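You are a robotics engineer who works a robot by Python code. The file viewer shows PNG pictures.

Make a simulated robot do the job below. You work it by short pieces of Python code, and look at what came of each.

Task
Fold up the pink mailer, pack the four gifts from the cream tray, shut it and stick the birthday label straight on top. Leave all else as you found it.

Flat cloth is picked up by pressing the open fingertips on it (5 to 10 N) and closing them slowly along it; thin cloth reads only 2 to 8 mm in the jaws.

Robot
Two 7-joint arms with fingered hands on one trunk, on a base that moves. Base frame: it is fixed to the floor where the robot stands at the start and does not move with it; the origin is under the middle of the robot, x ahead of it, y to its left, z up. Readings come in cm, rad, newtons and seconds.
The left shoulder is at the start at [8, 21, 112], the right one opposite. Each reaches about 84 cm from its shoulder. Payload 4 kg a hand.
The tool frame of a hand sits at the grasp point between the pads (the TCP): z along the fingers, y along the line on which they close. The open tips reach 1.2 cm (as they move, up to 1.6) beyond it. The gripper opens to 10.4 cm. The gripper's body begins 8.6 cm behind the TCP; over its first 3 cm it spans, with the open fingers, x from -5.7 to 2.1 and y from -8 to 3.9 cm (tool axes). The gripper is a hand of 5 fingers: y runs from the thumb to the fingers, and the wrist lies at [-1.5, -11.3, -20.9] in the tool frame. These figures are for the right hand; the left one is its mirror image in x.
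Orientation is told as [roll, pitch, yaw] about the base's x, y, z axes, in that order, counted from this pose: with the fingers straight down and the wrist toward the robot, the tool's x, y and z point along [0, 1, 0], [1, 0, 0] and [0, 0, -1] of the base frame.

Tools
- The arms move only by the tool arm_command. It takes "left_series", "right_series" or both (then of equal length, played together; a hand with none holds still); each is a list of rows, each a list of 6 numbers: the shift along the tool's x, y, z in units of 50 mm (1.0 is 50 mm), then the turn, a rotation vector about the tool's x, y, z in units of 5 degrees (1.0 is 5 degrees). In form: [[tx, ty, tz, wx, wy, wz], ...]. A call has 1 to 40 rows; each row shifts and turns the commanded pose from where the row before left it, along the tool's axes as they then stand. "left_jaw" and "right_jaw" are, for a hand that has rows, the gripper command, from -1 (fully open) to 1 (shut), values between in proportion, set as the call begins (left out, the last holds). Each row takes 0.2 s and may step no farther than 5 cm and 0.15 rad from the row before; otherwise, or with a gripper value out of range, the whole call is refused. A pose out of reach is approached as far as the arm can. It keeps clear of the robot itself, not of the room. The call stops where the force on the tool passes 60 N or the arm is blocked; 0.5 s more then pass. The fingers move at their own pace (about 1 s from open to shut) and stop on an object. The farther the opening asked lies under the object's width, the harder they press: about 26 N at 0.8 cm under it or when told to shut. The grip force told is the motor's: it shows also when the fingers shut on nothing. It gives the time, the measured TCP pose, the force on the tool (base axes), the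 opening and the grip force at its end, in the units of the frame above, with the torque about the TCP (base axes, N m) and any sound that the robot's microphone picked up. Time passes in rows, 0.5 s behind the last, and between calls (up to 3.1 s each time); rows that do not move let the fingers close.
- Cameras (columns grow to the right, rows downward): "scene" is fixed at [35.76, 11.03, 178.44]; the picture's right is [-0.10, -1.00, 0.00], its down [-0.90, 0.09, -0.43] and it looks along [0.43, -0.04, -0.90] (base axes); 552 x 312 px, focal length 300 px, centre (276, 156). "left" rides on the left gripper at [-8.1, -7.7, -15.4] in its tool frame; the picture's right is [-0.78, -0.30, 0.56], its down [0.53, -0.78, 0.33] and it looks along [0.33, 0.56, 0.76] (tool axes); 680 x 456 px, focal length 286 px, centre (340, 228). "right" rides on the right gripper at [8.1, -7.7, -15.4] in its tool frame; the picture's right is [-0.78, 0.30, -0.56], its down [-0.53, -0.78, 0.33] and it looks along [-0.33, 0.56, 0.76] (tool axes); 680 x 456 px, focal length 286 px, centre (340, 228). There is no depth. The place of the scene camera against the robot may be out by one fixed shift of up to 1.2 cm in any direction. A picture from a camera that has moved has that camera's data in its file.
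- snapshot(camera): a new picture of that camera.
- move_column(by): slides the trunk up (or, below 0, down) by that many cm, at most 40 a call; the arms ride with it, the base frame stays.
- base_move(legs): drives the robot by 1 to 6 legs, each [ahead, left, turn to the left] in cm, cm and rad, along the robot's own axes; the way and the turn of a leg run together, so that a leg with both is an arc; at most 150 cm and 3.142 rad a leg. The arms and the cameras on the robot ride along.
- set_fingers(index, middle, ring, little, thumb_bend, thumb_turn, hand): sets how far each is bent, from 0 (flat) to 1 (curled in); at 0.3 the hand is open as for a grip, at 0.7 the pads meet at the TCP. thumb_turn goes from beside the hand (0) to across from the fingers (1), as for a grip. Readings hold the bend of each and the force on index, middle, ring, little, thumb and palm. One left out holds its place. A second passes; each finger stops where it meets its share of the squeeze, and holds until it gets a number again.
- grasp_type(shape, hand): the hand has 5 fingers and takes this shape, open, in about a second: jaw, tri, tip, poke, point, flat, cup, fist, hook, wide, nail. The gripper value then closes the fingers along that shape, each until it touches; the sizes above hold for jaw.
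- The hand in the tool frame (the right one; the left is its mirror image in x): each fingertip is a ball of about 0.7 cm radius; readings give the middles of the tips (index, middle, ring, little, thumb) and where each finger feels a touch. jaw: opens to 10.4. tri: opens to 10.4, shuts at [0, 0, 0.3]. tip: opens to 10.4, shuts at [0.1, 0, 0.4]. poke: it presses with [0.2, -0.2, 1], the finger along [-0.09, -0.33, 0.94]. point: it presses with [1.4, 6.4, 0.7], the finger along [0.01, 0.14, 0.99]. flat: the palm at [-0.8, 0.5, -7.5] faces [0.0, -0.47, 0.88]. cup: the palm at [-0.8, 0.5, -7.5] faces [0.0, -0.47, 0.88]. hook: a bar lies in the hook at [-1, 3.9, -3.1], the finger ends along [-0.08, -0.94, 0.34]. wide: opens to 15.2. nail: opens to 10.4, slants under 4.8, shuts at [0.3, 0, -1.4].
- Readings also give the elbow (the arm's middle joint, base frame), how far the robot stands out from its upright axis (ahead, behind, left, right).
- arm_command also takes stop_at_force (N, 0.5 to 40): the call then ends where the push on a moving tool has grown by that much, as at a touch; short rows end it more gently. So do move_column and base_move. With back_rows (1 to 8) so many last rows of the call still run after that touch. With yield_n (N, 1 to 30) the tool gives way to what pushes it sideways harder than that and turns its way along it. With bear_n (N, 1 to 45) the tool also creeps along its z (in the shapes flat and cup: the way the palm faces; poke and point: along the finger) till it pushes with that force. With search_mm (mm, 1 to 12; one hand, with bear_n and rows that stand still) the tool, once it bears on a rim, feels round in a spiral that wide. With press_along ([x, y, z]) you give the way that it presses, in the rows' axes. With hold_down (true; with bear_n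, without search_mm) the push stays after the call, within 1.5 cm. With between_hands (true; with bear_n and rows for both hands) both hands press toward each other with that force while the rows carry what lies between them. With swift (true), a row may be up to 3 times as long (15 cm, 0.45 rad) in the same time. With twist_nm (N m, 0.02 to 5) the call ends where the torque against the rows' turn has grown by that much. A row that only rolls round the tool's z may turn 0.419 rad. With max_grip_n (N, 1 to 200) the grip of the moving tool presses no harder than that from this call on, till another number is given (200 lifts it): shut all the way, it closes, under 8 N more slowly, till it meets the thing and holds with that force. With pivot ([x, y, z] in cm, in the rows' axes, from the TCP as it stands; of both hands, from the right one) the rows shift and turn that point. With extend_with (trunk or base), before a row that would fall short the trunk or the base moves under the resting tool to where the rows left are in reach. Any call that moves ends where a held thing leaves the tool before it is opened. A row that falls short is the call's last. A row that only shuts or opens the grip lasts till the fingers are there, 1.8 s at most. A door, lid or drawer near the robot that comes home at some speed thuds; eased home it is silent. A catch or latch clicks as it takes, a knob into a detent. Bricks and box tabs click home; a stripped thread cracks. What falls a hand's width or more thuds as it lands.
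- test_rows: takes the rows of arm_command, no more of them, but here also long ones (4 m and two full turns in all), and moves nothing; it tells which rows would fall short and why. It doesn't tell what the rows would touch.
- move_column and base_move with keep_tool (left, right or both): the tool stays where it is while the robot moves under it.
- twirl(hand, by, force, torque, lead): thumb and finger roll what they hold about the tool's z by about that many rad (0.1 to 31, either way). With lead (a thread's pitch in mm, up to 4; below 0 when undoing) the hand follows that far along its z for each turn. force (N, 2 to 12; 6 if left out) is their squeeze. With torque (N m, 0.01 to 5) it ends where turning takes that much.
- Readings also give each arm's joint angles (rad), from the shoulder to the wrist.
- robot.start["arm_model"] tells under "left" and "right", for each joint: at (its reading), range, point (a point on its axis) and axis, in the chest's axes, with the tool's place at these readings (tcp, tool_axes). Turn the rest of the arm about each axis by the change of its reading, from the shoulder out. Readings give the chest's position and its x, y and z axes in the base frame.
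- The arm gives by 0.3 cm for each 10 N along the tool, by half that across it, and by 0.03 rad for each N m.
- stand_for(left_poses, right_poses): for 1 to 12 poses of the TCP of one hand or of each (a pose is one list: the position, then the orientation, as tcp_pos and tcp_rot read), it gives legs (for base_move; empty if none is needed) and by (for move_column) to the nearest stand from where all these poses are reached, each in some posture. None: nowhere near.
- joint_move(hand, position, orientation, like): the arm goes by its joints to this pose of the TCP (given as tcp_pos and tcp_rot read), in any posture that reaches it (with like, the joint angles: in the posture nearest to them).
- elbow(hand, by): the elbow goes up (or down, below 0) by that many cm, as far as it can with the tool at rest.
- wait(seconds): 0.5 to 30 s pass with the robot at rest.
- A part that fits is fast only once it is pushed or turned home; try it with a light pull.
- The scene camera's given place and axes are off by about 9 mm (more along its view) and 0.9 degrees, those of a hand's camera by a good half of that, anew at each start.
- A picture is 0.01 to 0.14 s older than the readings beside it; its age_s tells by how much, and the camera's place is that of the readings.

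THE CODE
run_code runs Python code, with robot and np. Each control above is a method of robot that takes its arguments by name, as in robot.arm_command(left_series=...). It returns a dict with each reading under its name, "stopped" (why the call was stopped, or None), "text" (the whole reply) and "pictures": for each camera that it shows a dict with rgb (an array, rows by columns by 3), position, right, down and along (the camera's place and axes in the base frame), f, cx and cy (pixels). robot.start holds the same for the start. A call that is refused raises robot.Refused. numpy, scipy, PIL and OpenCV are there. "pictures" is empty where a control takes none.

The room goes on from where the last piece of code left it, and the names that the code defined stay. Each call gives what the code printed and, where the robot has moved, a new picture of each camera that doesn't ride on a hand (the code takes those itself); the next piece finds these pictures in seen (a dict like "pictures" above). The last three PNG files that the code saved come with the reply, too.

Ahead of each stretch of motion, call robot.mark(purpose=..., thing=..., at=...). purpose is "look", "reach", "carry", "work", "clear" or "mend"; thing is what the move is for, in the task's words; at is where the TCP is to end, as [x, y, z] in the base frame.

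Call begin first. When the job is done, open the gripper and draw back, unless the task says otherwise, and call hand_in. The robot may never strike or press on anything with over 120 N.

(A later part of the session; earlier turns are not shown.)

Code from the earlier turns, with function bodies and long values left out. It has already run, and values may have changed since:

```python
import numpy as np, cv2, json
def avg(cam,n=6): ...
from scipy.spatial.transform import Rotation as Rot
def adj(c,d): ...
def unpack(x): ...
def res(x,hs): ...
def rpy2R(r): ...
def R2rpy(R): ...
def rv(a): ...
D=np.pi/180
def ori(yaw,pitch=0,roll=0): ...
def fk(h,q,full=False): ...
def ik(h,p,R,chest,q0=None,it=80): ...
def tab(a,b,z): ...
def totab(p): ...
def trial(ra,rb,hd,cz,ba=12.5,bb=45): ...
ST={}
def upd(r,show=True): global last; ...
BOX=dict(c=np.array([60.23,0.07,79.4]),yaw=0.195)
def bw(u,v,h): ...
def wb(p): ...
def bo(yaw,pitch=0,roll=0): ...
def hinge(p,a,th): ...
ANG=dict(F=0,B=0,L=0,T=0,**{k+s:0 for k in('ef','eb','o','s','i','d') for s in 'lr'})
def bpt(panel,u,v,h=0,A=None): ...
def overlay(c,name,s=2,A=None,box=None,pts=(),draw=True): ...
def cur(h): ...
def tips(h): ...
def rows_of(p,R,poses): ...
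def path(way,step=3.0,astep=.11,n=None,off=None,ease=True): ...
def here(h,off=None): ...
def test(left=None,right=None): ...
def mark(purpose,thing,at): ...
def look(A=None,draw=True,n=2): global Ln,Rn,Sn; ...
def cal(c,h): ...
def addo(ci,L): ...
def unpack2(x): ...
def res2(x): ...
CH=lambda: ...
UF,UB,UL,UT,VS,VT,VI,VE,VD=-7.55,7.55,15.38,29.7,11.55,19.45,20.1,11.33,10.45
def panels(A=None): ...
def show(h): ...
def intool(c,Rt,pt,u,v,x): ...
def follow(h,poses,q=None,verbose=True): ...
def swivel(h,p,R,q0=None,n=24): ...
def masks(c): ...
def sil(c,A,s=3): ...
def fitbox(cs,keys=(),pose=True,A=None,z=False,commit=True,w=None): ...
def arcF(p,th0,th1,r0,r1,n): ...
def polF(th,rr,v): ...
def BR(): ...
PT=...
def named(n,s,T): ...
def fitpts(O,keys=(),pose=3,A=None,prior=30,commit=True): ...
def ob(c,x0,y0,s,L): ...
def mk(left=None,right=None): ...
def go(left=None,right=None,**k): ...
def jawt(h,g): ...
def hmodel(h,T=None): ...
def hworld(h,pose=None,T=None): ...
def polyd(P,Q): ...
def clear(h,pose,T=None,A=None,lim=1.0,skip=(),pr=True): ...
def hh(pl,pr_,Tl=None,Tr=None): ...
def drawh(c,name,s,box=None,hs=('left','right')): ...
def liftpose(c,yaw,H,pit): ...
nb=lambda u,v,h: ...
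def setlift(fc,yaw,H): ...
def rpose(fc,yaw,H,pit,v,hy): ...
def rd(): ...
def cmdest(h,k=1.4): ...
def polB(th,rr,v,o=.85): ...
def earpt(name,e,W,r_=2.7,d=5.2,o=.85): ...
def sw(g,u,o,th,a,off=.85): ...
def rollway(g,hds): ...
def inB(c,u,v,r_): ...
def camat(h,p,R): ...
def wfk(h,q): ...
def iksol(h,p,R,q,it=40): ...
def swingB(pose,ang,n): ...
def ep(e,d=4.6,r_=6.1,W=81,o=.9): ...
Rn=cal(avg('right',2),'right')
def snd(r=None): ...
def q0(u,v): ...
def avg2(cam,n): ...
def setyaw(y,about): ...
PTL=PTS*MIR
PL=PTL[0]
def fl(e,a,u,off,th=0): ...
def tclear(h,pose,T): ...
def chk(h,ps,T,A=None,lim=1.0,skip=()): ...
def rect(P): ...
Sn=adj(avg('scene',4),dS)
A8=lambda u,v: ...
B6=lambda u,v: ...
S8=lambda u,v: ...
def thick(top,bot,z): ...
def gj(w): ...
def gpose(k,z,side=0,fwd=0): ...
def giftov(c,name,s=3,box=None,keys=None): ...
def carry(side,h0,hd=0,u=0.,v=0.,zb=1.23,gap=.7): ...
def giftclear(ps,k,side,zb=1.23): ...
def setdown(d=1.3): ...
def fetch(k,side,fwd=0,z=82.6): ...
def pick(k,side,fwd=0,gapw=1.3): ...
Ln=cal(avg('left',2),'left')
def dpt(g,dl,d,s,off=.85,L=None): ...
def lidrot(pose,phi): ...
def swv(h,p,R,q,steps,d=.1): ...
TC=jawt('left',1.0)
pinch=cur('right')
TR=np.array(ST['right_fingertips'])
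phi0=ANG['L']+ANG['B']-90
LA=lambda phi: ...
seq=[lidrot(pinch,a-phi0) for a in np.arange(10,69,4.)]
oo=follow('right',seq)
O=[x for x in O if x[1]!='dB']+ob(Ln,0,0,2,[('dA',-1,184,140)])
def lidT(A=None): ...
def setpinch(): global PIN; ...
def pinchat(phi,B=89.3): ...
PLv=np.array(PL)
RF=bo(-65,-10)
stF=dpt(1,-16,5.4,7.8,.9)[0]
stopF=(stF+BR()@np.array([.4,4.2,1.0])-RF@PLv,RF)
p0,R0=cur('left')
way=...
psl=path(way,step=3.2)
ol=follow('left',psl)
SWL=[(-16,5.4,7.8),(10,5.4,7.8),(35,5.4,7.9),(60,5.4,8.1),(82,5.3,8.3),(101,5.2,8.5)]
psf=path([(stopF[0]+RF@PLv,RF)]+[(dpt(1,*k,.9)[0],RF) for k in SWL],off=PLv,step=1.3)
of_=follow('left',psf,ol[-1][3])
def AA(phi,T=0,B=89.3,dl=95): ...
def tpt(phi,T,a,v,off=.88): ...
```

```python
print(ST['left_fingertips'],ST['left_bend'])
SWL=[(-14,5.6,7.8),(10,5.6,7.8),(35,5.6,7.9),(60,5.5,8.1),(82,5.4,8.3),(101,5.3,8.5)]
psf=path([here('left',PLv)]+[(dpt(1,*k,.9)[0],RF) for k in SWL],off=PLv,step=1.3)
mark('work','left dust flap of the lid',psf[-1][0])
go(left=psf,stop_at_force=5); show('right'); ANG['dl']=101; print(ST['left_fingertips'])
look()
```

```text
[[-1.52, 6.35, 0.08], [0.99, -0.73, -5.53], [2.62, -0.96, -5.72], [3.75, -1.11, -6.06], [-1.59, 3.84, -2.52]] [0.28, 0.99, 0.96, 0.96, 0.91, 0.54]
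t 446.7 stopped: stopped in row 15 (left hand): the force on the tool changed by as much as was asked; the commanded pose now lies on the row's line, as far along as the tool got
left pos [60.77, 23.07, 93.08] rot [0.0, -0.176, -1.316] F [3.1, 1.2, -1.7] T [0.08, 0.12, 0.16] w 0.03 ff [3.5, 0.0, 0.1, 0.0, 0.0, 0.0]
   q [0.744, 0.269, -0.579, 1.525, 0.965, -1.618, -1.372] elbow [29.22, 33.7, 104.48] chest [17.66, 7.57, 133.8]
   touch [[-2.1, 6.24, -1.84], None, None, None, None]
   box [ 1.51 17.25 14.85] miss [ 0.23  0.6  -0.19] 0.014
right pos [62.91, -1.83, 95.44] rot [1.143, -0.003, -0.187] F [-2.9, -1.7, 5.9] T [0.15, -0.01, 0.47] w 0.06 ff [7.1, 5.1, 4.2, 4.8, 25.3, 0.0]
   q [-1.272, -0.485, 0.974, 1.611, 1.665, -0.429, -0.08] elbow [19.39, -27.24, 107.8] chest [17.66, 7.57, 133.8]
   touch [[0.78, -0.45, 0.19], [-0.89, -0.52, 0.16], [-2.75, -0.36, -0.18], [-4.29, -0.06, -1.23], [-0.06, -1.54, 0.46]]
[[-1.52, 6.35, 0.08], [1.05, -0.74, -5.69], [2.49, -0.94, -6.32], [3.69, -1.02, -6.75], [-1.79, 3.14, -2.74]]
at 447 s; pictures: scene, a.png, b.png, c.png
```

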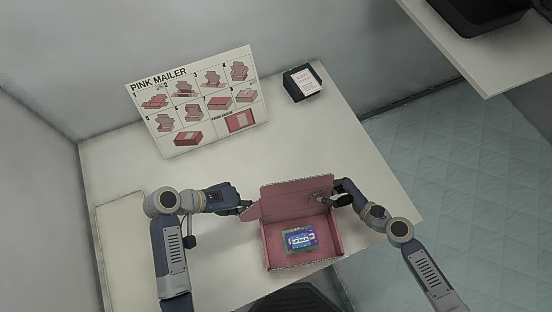

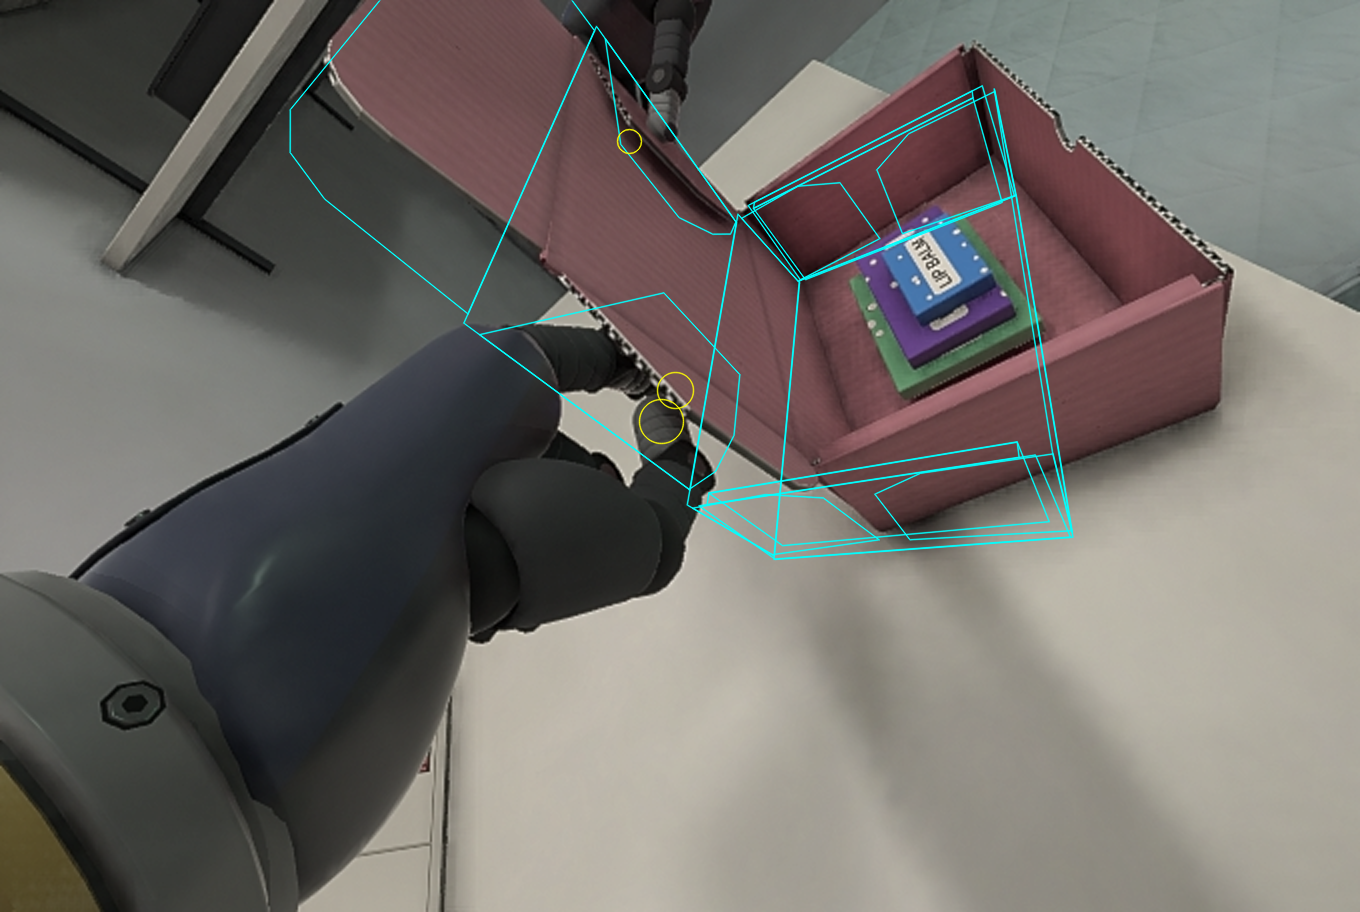

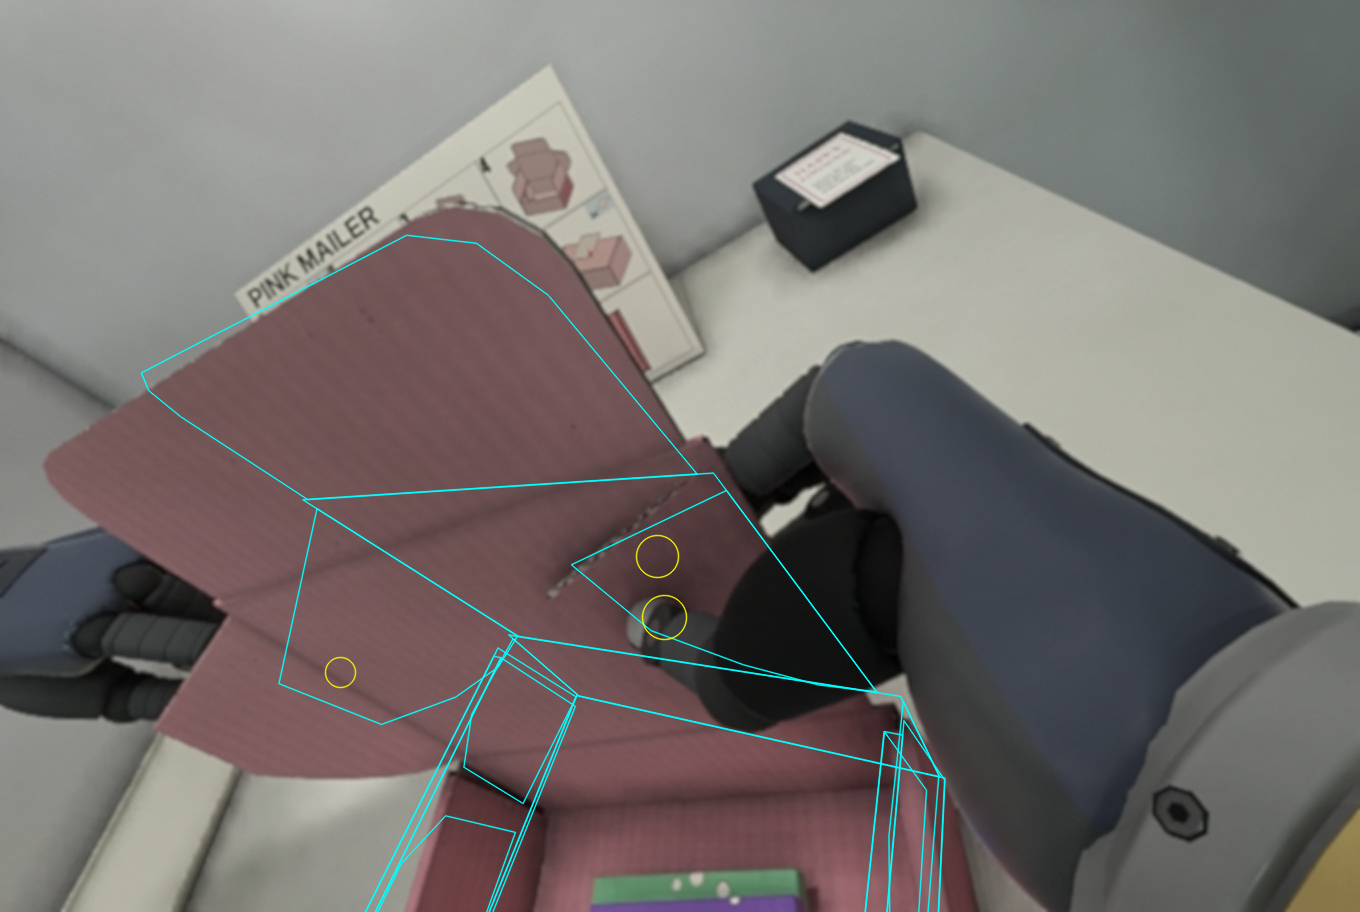

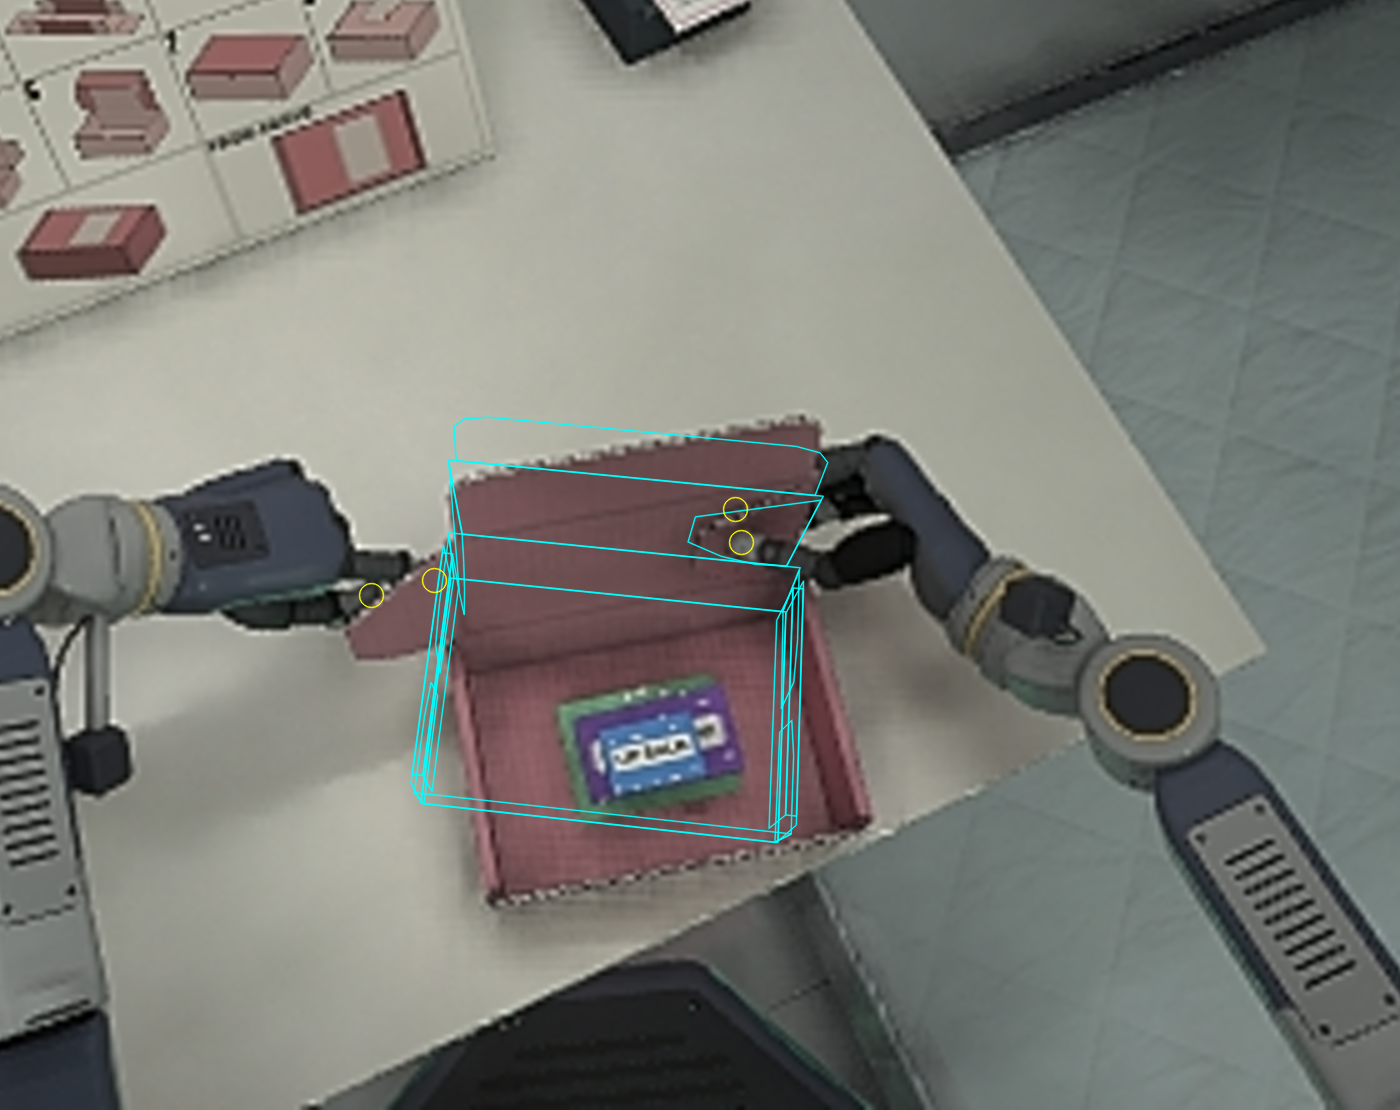

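```python
import inspect
ANG['dl']=28
O=ob(Sn,170,90,5,[('fw','l',495,905),('fw','r',868,826)])+ob(Rn,0,0,2,[('tuck','r',706,438),('tuck','l',216,603),('dA','r',551,596),('dA','l',153,730)])+ob(Ln,0,0,2,[('fw','r',974,42),('fw','l',1231,270),('tuck','l',541,260)])
try:
    setyaw(0.08)
except Exception as e: print(e)
print(BOX)
```

```text
setyaw() missing 1 required positional argument: 'about'
{'c': array([55.93032609,  6.44423596, 78.23      ]), 'yaw': np.float64(-0.19574981041346817), 'tilt': array([0., 0.])}
at 447 s; pictures: none, as the robot has not moved
```

```python
print(PT)
BOX['c']=np.array([53.0,4.0,78.23]);BOX['yaw']=0.08
O=ob(Sn,170,90,5,[('fw',1,495,905),('fw',-1,868,826)])+ob(Rn,0,0,2,[('tuck',-1,706,438),('tuck',1,216,603),('dA',-1,551,596),('dA',1,153,730)])+ob(Ln,0,0,2,[('fw',-1,974,42),('fw',1,1231,270),('tuck',1,541,260)])
a=fitpts(O,keys=('B','L','dl','dr','T'),pose=3)
look()
```

```text
{'sb': ('base', 7.57, 11.36), 'sf': ('base', -7.56, 11.36), 'slb': ('base', 3.92, 10.87), 'slf': ('base', -3.92, 10.87), 'notch': ('B', 15.38, 10.55), 'tuck': ('L', 29.61, 10.41), 'dA': ('d', 26.53, 17.25), 'dB': ('d', 21.5, 17.23), 'be': ('eb', 13.35, 18.17), 'tb': ('o', 7.44, 19.47), 'tf': ('o', -7.48, 19.46), 'ib': ('i', 6.79, 27.58), 'fe': ('ef', -13.37, 18.24), 'fw': ('F', -15.17, 11.36), 'fn': ('F', -15.17, 1.27), 'bw': ('B', 15.2, 11.36), 'fe0': ('ef', -8.4, 18.22), 'be0': ('eb', 8.4, 18.22), 'fe1': ('ef', -14.8, 15.9), 'be1': ('eb', 14.8, 15.9), 'tk': ('T', 36.4, 9.2), 'sib': ('i', 6.95, 20.1), 'sif': ('i', -6.95, 20.1), 'if': ('i', -6.79, 27.58)}
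rms cm 0.30 c [52.55  4.34 78.23] yaw 0.105 tilt deg [0. 0.] {'B': '87+-10', 'L': '-4+-15', 'dl': '23+-3', 'dr': '172+-3', 'T': '0+-30'}
  worst [('fw', -1, np.float64(0.72)), ('tuck', 1, np.float64(0.65)), ('tuck', 1, np.float64(0.51)), ('fw', 1, np.float64(0.41))]
at 447 s; pictures: a.png, b.png, c.png
```

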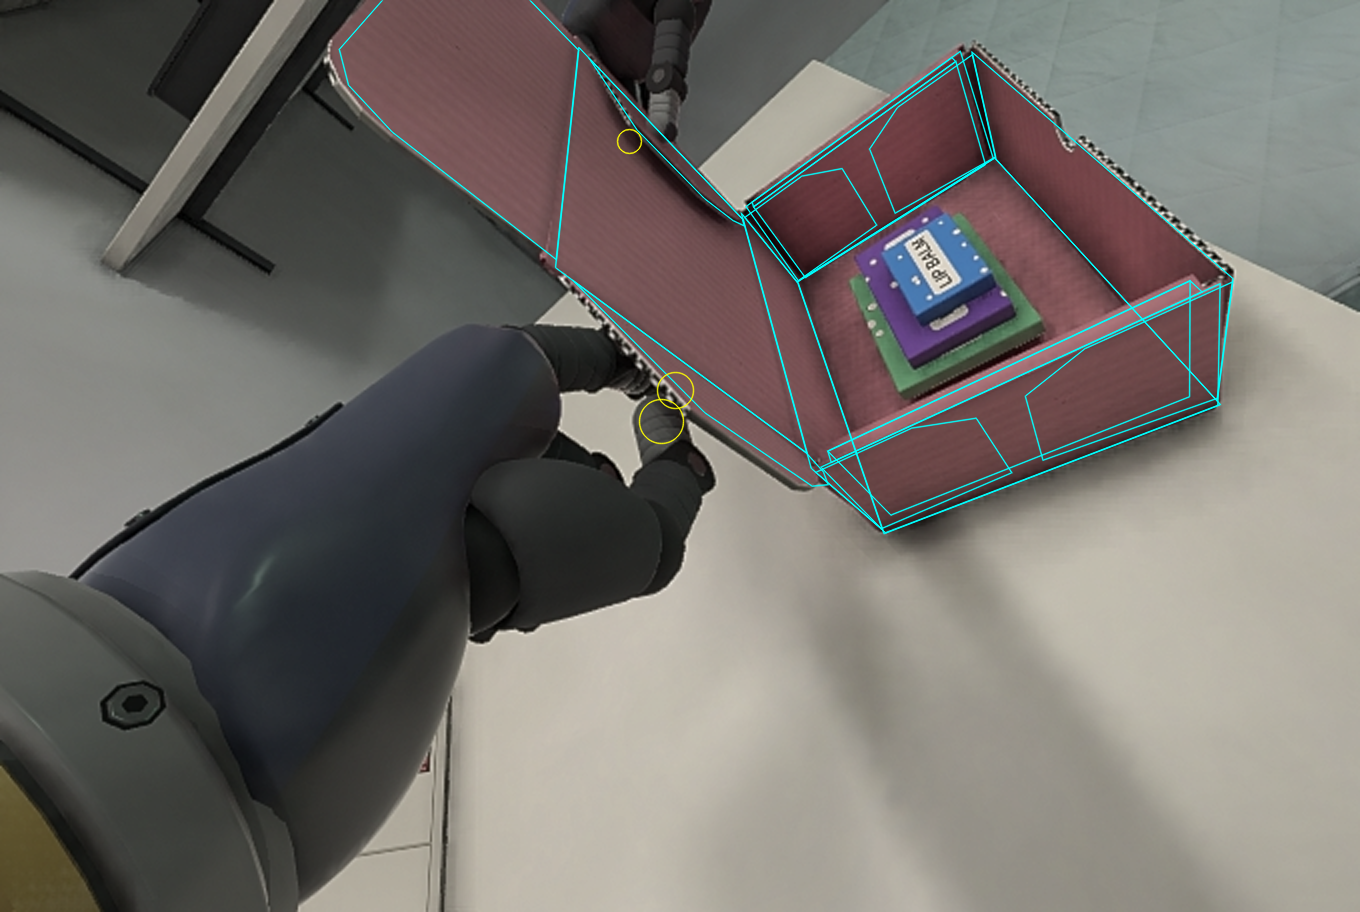

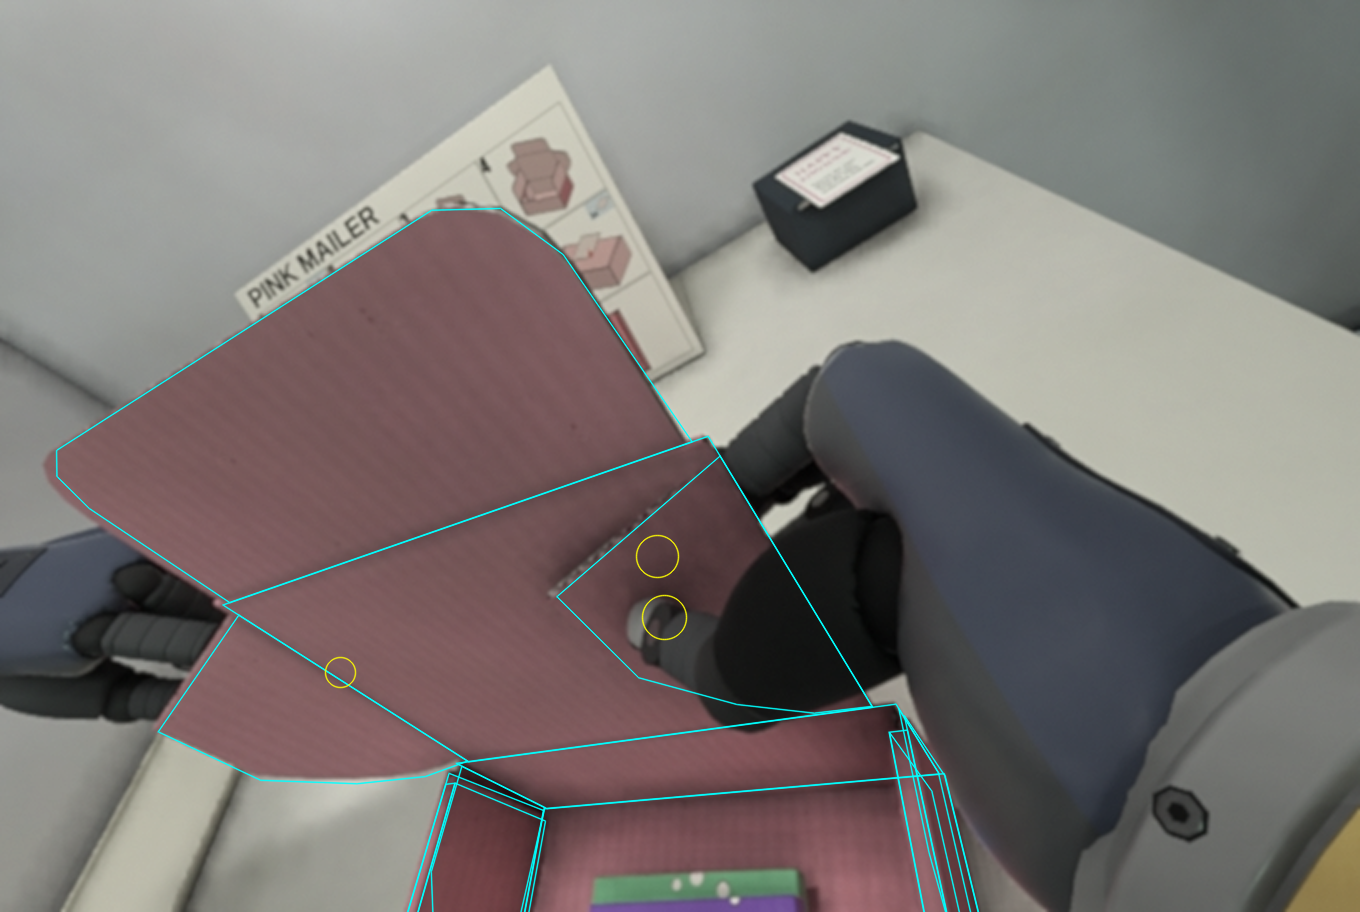

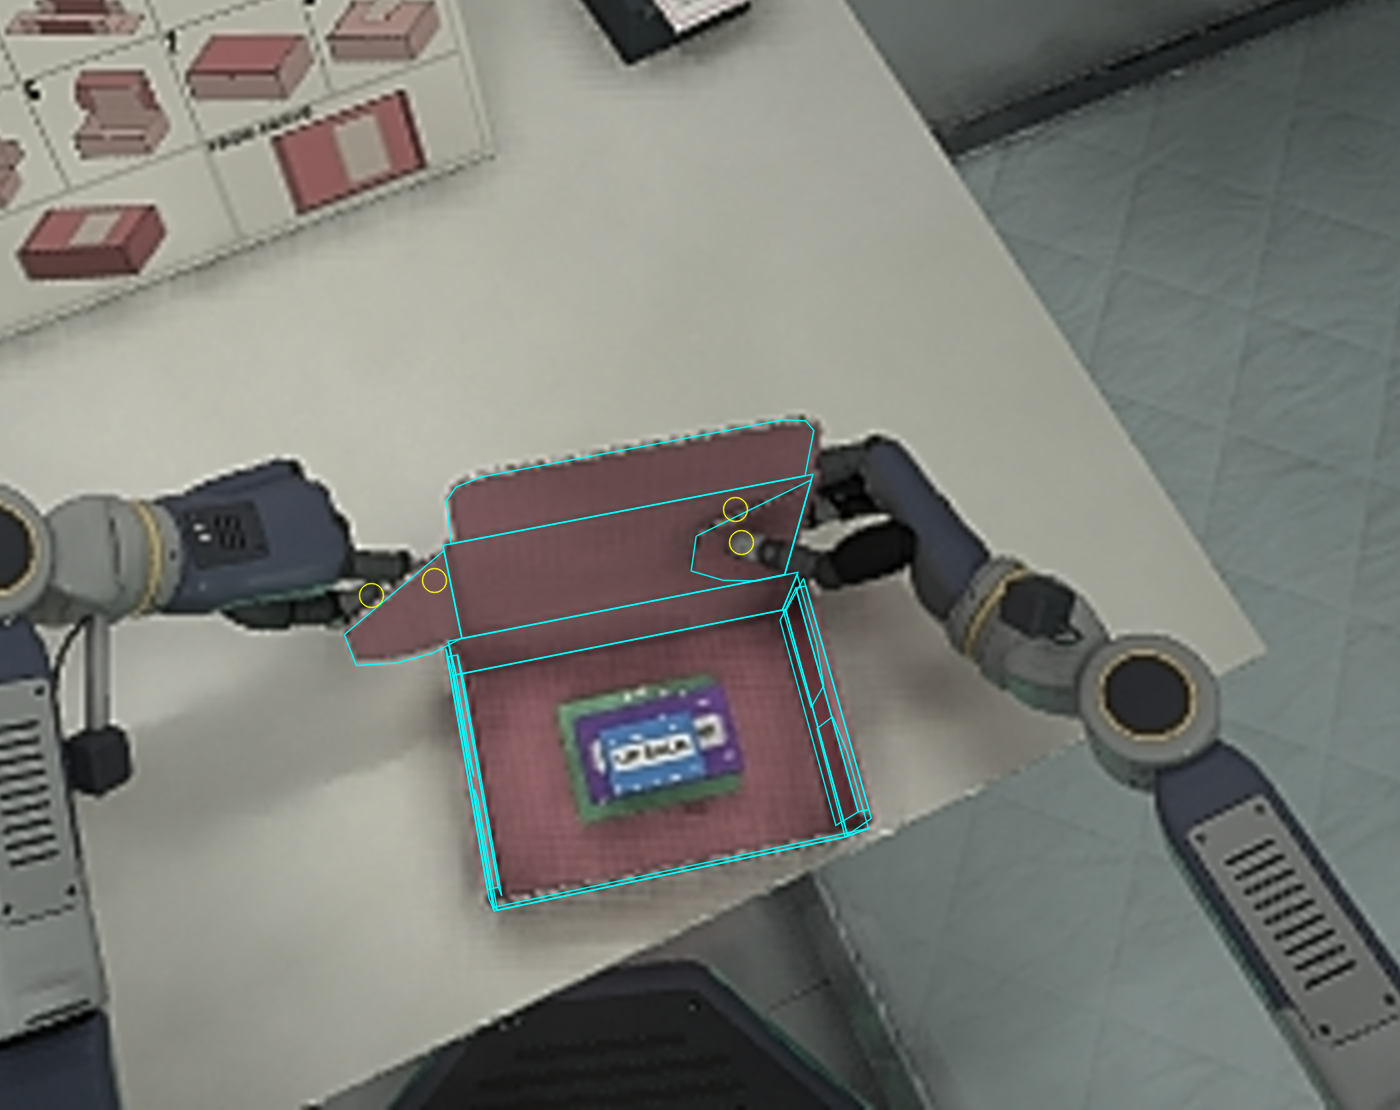

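```python
print('PTL',PTL,'PL',PL,'PLv',PLv)
print('tips L',np.array([wb(p) for p in tips('left')]).round(2))
print('tips R',np.array([wb(p) for p in tips('right')]).round(2))
for g in(1,-1):
    print([totab(bw(u,g*11.7,0)).round(1) for u in(-7.7,7.7)])
show('left');show('right')
print(ST['left_joint angles'])
```

```text
PTL [[-1.36  6.42 -0.05]
 [ 1.03 -0.71 -5.65]
 [ 2.49 -1.02 -6.31]
 [ 3.75 -0.99 -6.61]
 [-1.74  3.15 -2.66]] PL [-1.36  6.42 -0.05] PLv [-1.36  6.42 -0.05]
tips L [[ 9.56 11.35 15.88]
 [10.91 19.63 20.32]
 [12.29 20.15 20.91]
 [13.45 20.48 21.32]
 [ 8.75 14.92 18.1 ]]
tips R [[  9.68  -6.56  17.85]
 [  9.62  -7.29  16.16]
 [  9.44  -8.34  14.75]
 [  9.24 -10.02  14.01]
 [  7.91  -6.52  17.09]]
[array([ 5.3, 52.5, 78.2]), array([20.4, 49.4, 78.2])]
[array([ 0.6, 29.6, 78.2]), array([15.7, 26.5, 78.2])]
left pos [60.77, 23.07, 93.08] rot [0.0, -0.176, -1.316] F [3.1, 1.2, -1.7] T [0.08, 0.12, 0.16] w 0.03 ff [3.5, 0.0, 0.1, 0.0, 0.0, 0.0]
   q [0.744, 0.269, -0.579, 1.525, 0.965, -1.618, -1.372] elbow [29.22, 33.7, 104.48] chest [17.66, 7.57, 133.8]
   touch [[-2.1, 6.24, -1.84], None, None, None, None]
right pos [62.91, -1.83, 95.44] rot [1.143, -0.003, -0.187] F [-2.9, -1.7, 5.9] T [0.15, -0.01, 0.47] w 0.06 ff [7.1, 5.1, 4.2, 4.8, 25.3, 0.0]
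   q [-1.272, -0.485, 0.974, 1.611, 1.665, -0.429, -0.08] elbow [19.39, -27.24, 107.8] chest [17.66, 7.57, 133.8]
   touch [[0.78, -0.45, 0.19], [-0.89, -0.52, 0.16], [-2.75, -0.36, -0.18], [-4.29, -0.06, -1.23], [-0.06, -1.54, 0.46]]
[0.744, 0.269, -0.579, 1.525, 0.965, -1.618, -1.372]
at 447 s; pictures: none, as the robot has not moved
```

```python
def toflap(p,dl=None):
    T=panels({'dl':ANG['dl'] if dl is None else dl})[1]['dl']; q=np.linalg.inv(T)@np.r_[wb(p),1]; return np.array([q[0]-UL,q[1]-VD,q[2]]).round(2)
print(toflap(tips('left')[0]), toflap(cur('left')[0]+cur('left')[1]@[-2.1,6.24,-1.84]))
p0,R0=here('left',PL)
way=[(p0,R0)]
for dl,d,s in[(24,3.2,8.1),(30,5.3,8.1),(45,5.3,8.1),(60,5.0,8.1)]:
    way.append((dpt(1,dl,d,s,off=1.0)[0],R0))
print(np.array([wb(w[0]) for w in way]).round(1))
ps=path(way,step=.8,off=PL)
print(len(ps)); follow('left',ps); chk('left',ps,PTL,skip=('dl',)); test(left=ps)
way2=[way[-1]]+[(dpt(1,dl,d,s,off=1.0)[0],R0) for dl,d,s in[(75,4.7,8.1),(90,4.5,8.1),(105,4.5,8.1)]]
ps2=path(way2,step=.8,off=PL); chk('left',ps2,PTL,skip=('dl',),lim=2); clear('left',ps2[-1],PTL,{'dl':105})
```

```text
[ 8.2   0.55 -0.97] [ 9.98  1.22 -0.33]
[[ 9.7 11.3 16. ]
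 [ 8.5 13.8 15.9]
 [ 7.1 15.5 16.1]
 [ 5.9 14.9 16.2]
 [ 5.1 13.8 16.3]]
13
left min margin 0.24 joint 6 at row 10; maxerr 0.0 end q [ 0.87  0.13 -0.54  1.66  0.91 -1.76 -1.46] elbow [ 26.  31. 104.] elbow zmin 104 bmax 75
left clear {'L': (0.7, 'itip', 0)}
every row is in reach
left fingertips at the last pose, as now bent (base frame): [[56.0, 18.7, 94.6], [56.4, 27.1, 99.0], [57.7, 27.8, 99.5], [58.9, 28.2, 99.9], [54.7, 22.2, 96.7]]
left clear {}
left [('dl', 'itip', np.float64(0.3))]
at 447 s; pictures: scene
```

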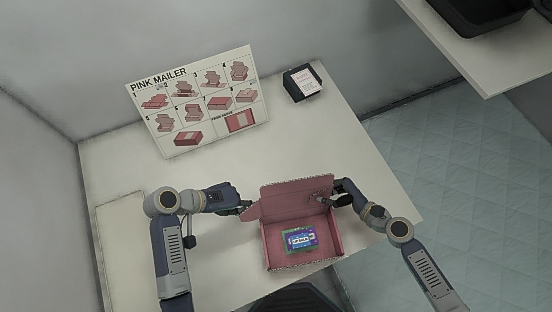

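```python
follow('left',ps+ps2)
mark('mend','left dust flap of the pink mailer',ps[-1][0])
r=go(left=ps,stop_at_force=3); snd(); show('right')
ANG['dl']=60
look()
```

```text
left min margin 0.24 joint 6 at row 10; maxerr 0.0 end q [ 0.82  0.07 -0.59  1.72  0.87 -1.7  -1.4 ] elbow [ 25.  30. 104.] elbow zmin 104 bmax 75
t 450.4 stopped: None
left pos [55.87, 25.27, 93.57] rot [-0.001, -0.175, -1.322] F [2.0, 1.6, 0.3] T [-0.02, 0.04, 0.13] w 0.03 ff [2.1, 0.0, 0.1, 0.0, 0.0, 0.0]
   q [0.864, 0.134, -0.531, 1.669, 0.909, -1.77, -1.463] elbow [25.98, 30.97, 103.87] chest [17.65, 7.65, 133.93]
   touch [[-1.9, 6.71, 0.53], None, None, None, None]
   box [ 5.49 20.47 15.34] miss [-0.02  0.21  0.2 ] 0.006
  SOUND: []
right pos [62.91, -1.84, 95.45] rot [1.142, -0.001, -0.185] F [-1.5, -1.3, 6.9] T [0.06, 0.07, 0.59] w 0.14 ff [11.4, 3.8, 2.8, 5.0, 26.0, 0.0]
   q [-1.279, -0.485, 0.983, 1.611, 1.66, -0.435, -0.072] elbow [19.6, -27.37, 107.73] chest [17.65, 7.65, 133.93]
   touch [[0.6, -0.22, -1.47], [-0.96, -0.6, 0.15], [-2.72, -0.36, -0.28], [-4.17, 0.08, -1.4], [0.05, -1.73, 0.3]]
at 450 s; pictures: scene, a.png, b.png, c.png
```

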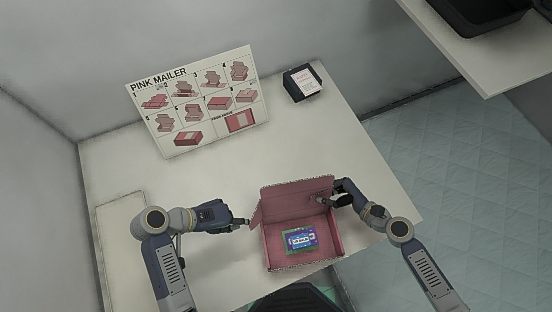

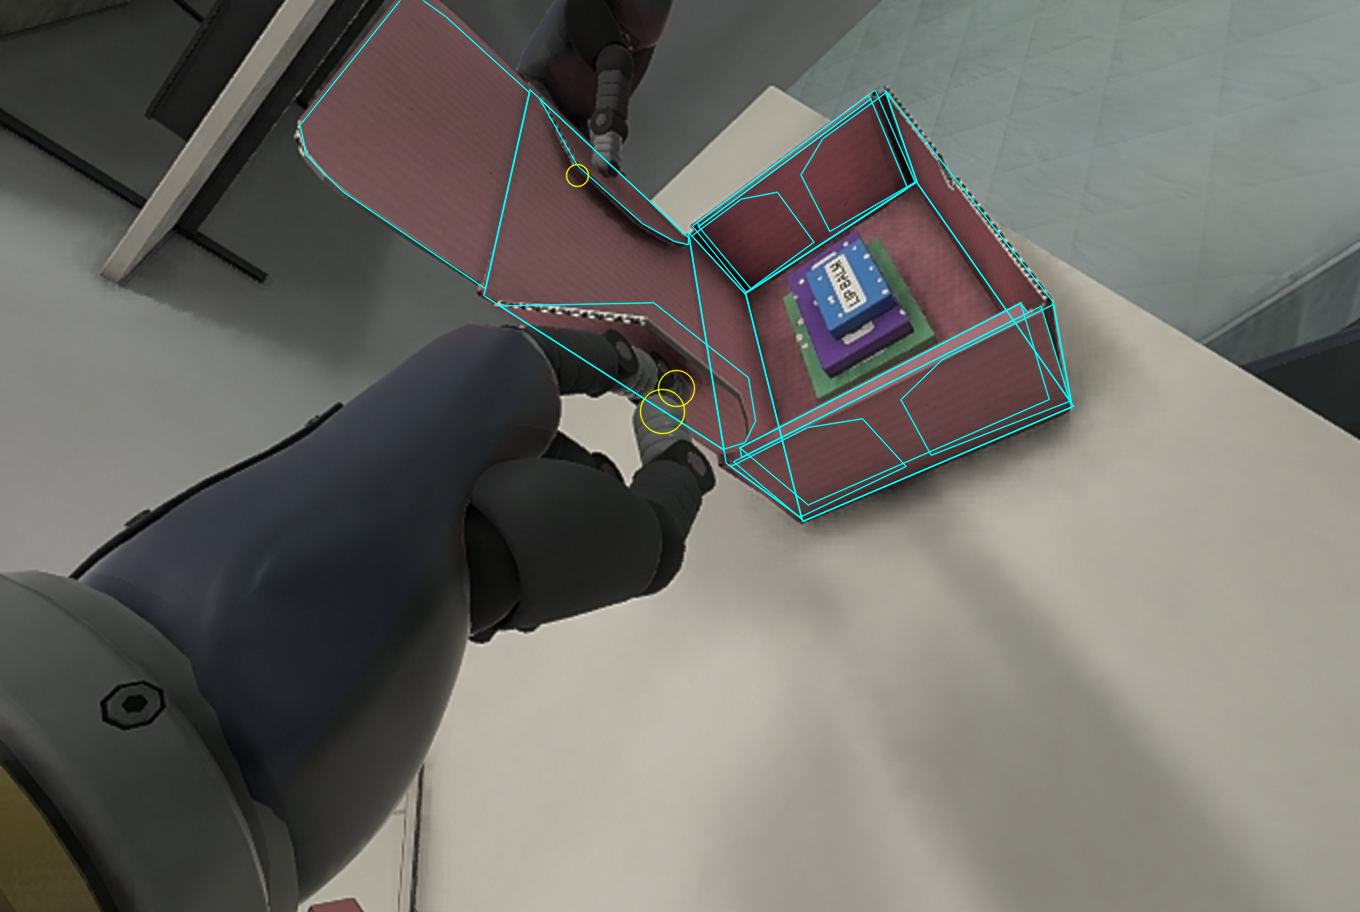

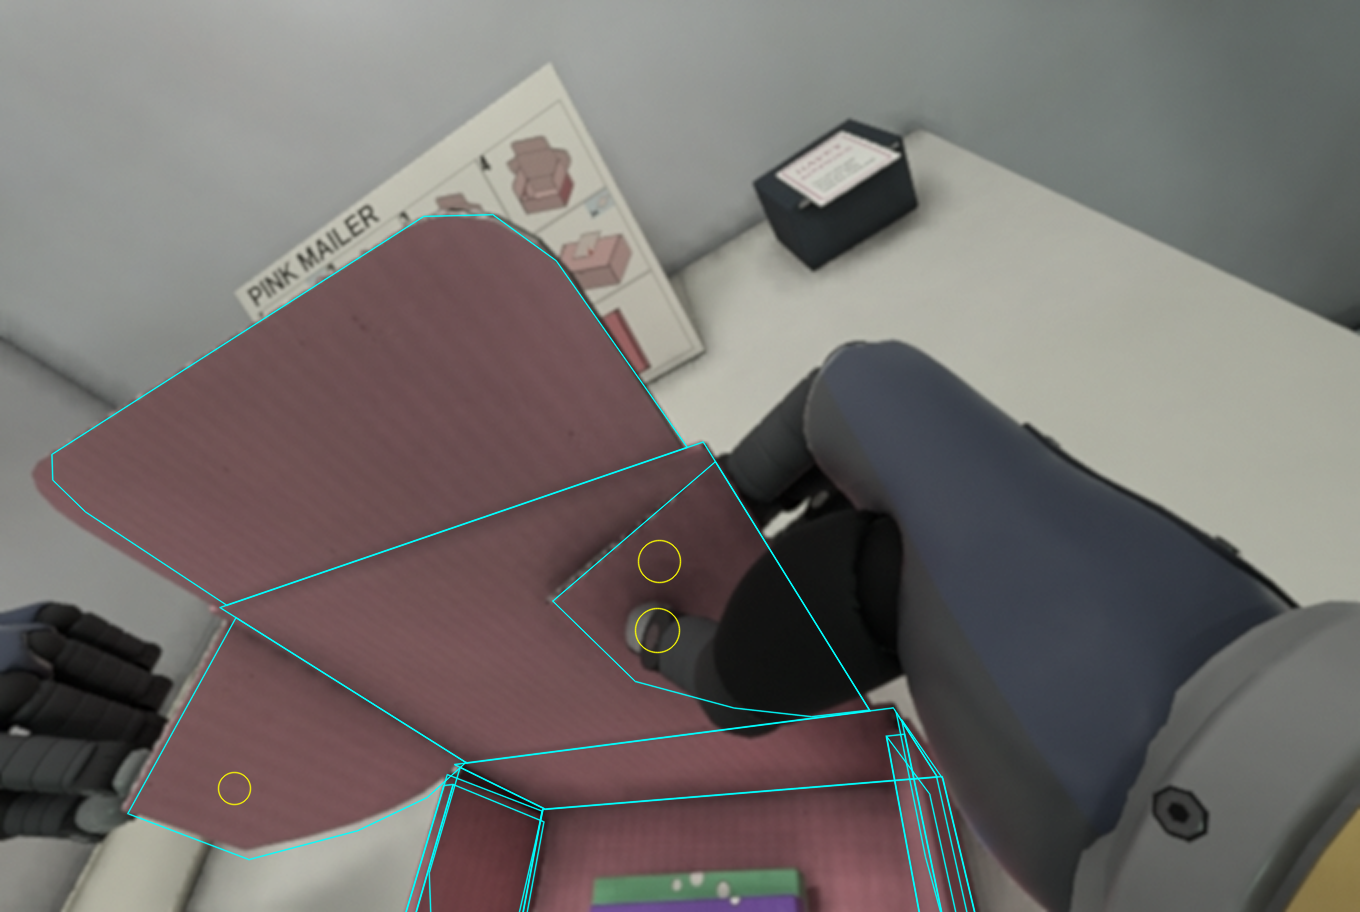

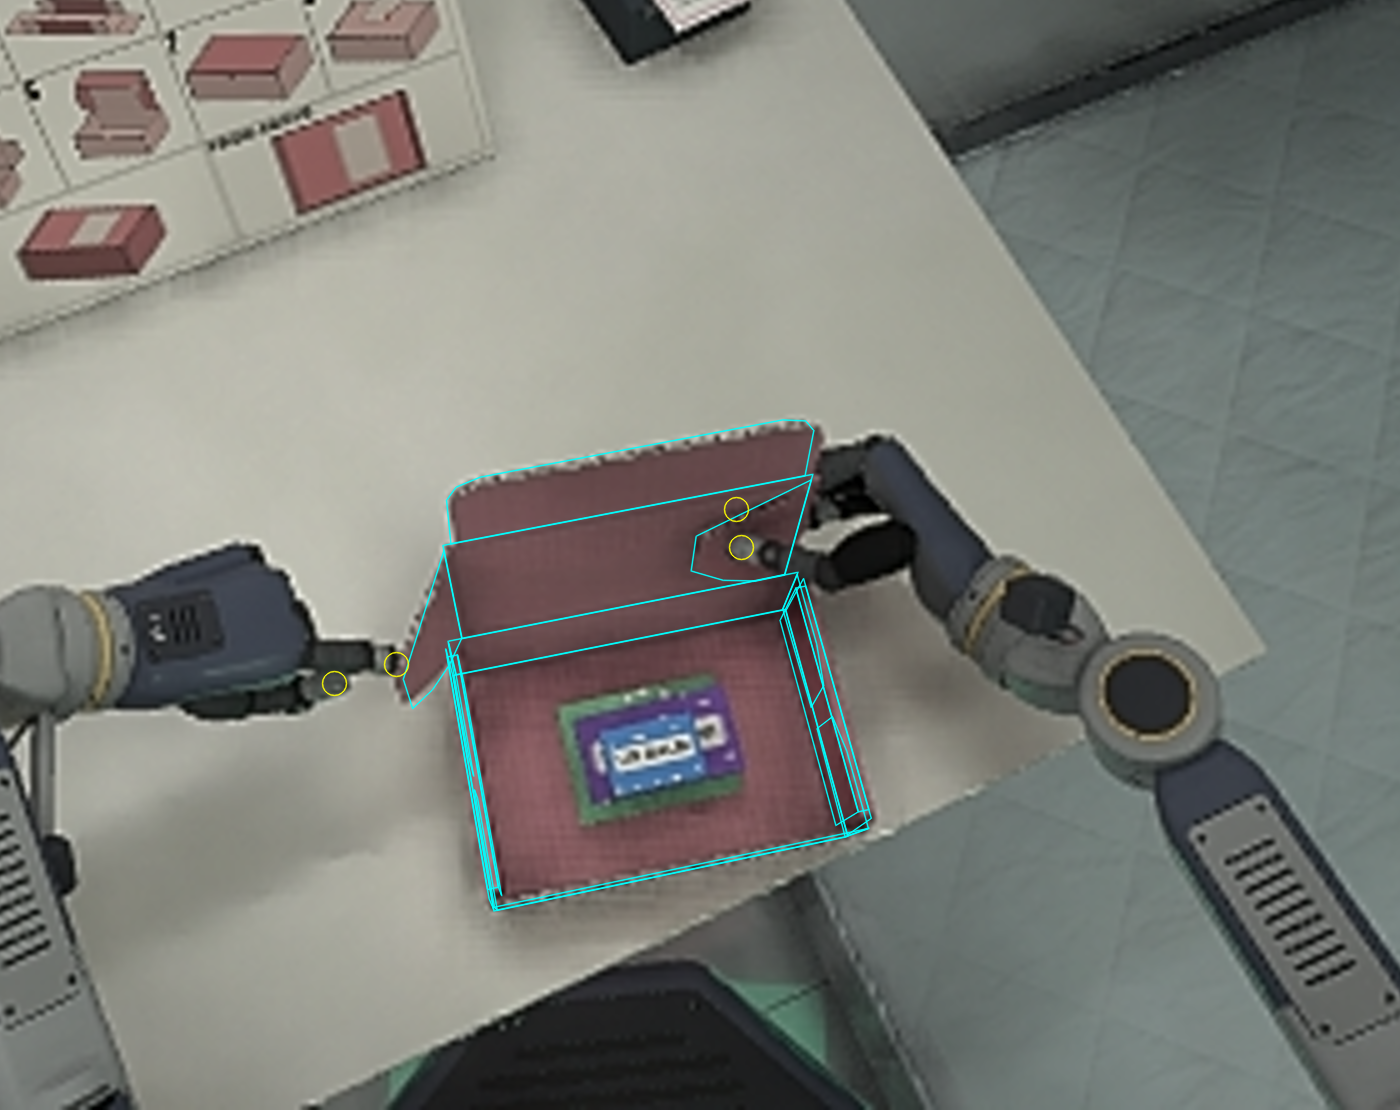

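```python
O=ob(Sn,170,90,5,[('fw',1,495,905),('fw',-1,868,826)])+ob(Rn,0,0,2,[('tuck',-1,702,443),('tuck',1,214,606),('dA',-1,549,600),('dA',1,122,808),('dB',1,246,850)])+ob(Ln,0,0,2,[('fw',-1,887,88),('fw',1,1048,303),('tuck',1,482,291),('dA',1,646,319)])
a=fitpts(O,keys=('B','L','dl','dr'),pose=3)
print('tips R',np.array([wb(p) for p in tips('right')]).round(2))
o_,Q=lidT(); print('in lid',np.array([Q.T@(p-o_)-[UL,0,0] for p in tips('right')]).round(2))
print(toflap(tips('left')[0]))
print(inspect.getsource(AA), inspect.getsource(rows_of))
```

```text
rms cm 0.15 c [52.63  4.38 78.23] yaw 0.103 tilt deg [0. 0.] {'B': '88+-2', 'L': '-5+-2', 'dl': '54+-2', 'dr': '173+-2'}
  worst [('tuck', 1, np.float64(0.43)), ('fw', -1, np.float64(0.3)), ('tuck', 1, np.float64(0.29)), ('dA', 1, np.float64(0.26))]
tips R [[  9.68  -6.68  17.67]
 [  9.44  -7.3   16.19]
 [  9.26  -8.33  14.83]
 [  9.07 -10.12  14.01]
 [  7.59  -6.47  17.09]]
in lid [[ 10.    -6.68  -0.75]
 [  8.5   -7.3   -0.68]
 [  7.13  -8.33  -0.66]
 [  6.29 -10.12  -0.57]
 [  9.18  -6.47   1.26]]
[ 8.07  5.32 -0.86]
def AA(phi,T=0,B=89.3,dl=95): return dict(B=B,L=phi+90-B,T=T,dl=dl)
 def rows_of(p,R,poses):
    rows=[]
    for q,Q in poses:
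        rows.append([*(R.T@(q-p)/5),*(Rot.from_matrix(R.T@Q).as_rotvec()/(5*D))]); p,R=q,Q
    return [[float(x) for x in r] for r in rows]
at 450 s; pictures: none, as the robot has not moved
```

```python
p0,R0=here('left',PL)
way=[(p0,R0)]+[(dpt(1,dl,d,s,off=.87)[0],R0) for dl,d,s in[(70,5.1,8.1),(88,4.9,8.1),(108,4.8,8.1)]]
n=13
pl=path(way,n=n,off=PL)
PV=np.array([-.3,-1.0,.25])
pp,Rr=here('right',PV)
Rt=bo(0,0,65)
print(Rot.from_matrix(Rt@Rr.T).as_rotvec()/D)
pr_=[(pp-Rr@PV,Rr)]*3+path([(pp,Rr),(pp,Rt)],n=n-3,off=PV)
follow('left',pl);follow('right',pr_); chk('left',pl,PTL,skip=('dl',)); chk('right',pr_,None,skip=('dr','L'))
mark('work','left dust flap of the pink mailer',pl[-1][0])
r=go(left=pl,right=pr_); snd()
ANG['dl']=108
look()
```

```text
[-0.43055458  0.07520806 16.50007109]
left min margin 0.24 joint 6 at row 0; maxerr 0.0 end q [ 0.81  0.06 -0.58  1.72  0.86 -1.69 -1.39] elbow [ 25.  30. 104.] elbow zmin 104 bmax 73
right min margin 0.22 joint 1 at row 12; maxerr 0.0 end q [-1.64 -0.48  1.4   1.42  1.78 -0.8  -0.24] elbow [ 24. -28. 108.] elbow zmin 107 bmax 20
left clear {}
right clear {}
t 453.5 stopped: None
left pos [55.24, 20.81, 93.29] rot [-0.002, -0.175, -1.325] F [-0.4, 1.6, 0.0] T [-0.01, -0.01, -0.03] w 0.03 ff [1.5, 0.0, 0.0, 0.1, 0.1, 0.1]
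   q [0.803, 0.056, -0.572, 1.733, 0.86, -1.696, -1.401] elbow [24.92, 29.08, 103.61] chest [17.67, 7.61, 133.93]
   touch [[-1.04, 6.96, 0.49], None, None, None, None]
   box [ 4.29 16.08 15.06] miss [-0.04 -0.17 -0.21] 0.003
right pos [63.03, -1.53, 95.41] rot [1.135, 0.002, 0.083] F [0.2, -1.1, 7.3] T [0.06, 0.02, 0.01] w 0.01 ff [9.7, 5.1, 1.4, 0.1, 16.4, 0.0]
   q [-1.604, -0.469, 1.37, 1.445, 1.752, -0.785, -0.213] elbow [23.95, -27.61, 107.15] chest [17.67, 7.61, 133.93]
   touch [[0.63, -0.5, 0.35], [-1.09, -0.58, 0.33], [-2.65, -0.79, -0.16], None, [0.06, -1.44, 0.33]]
   box [ 9.74 -6.95 17.18] miss [ 0.08  0.02 -0.04] 0.02
  SOUND: []
at 454 s; pictures: scene, a.png, b.png, c.png
```

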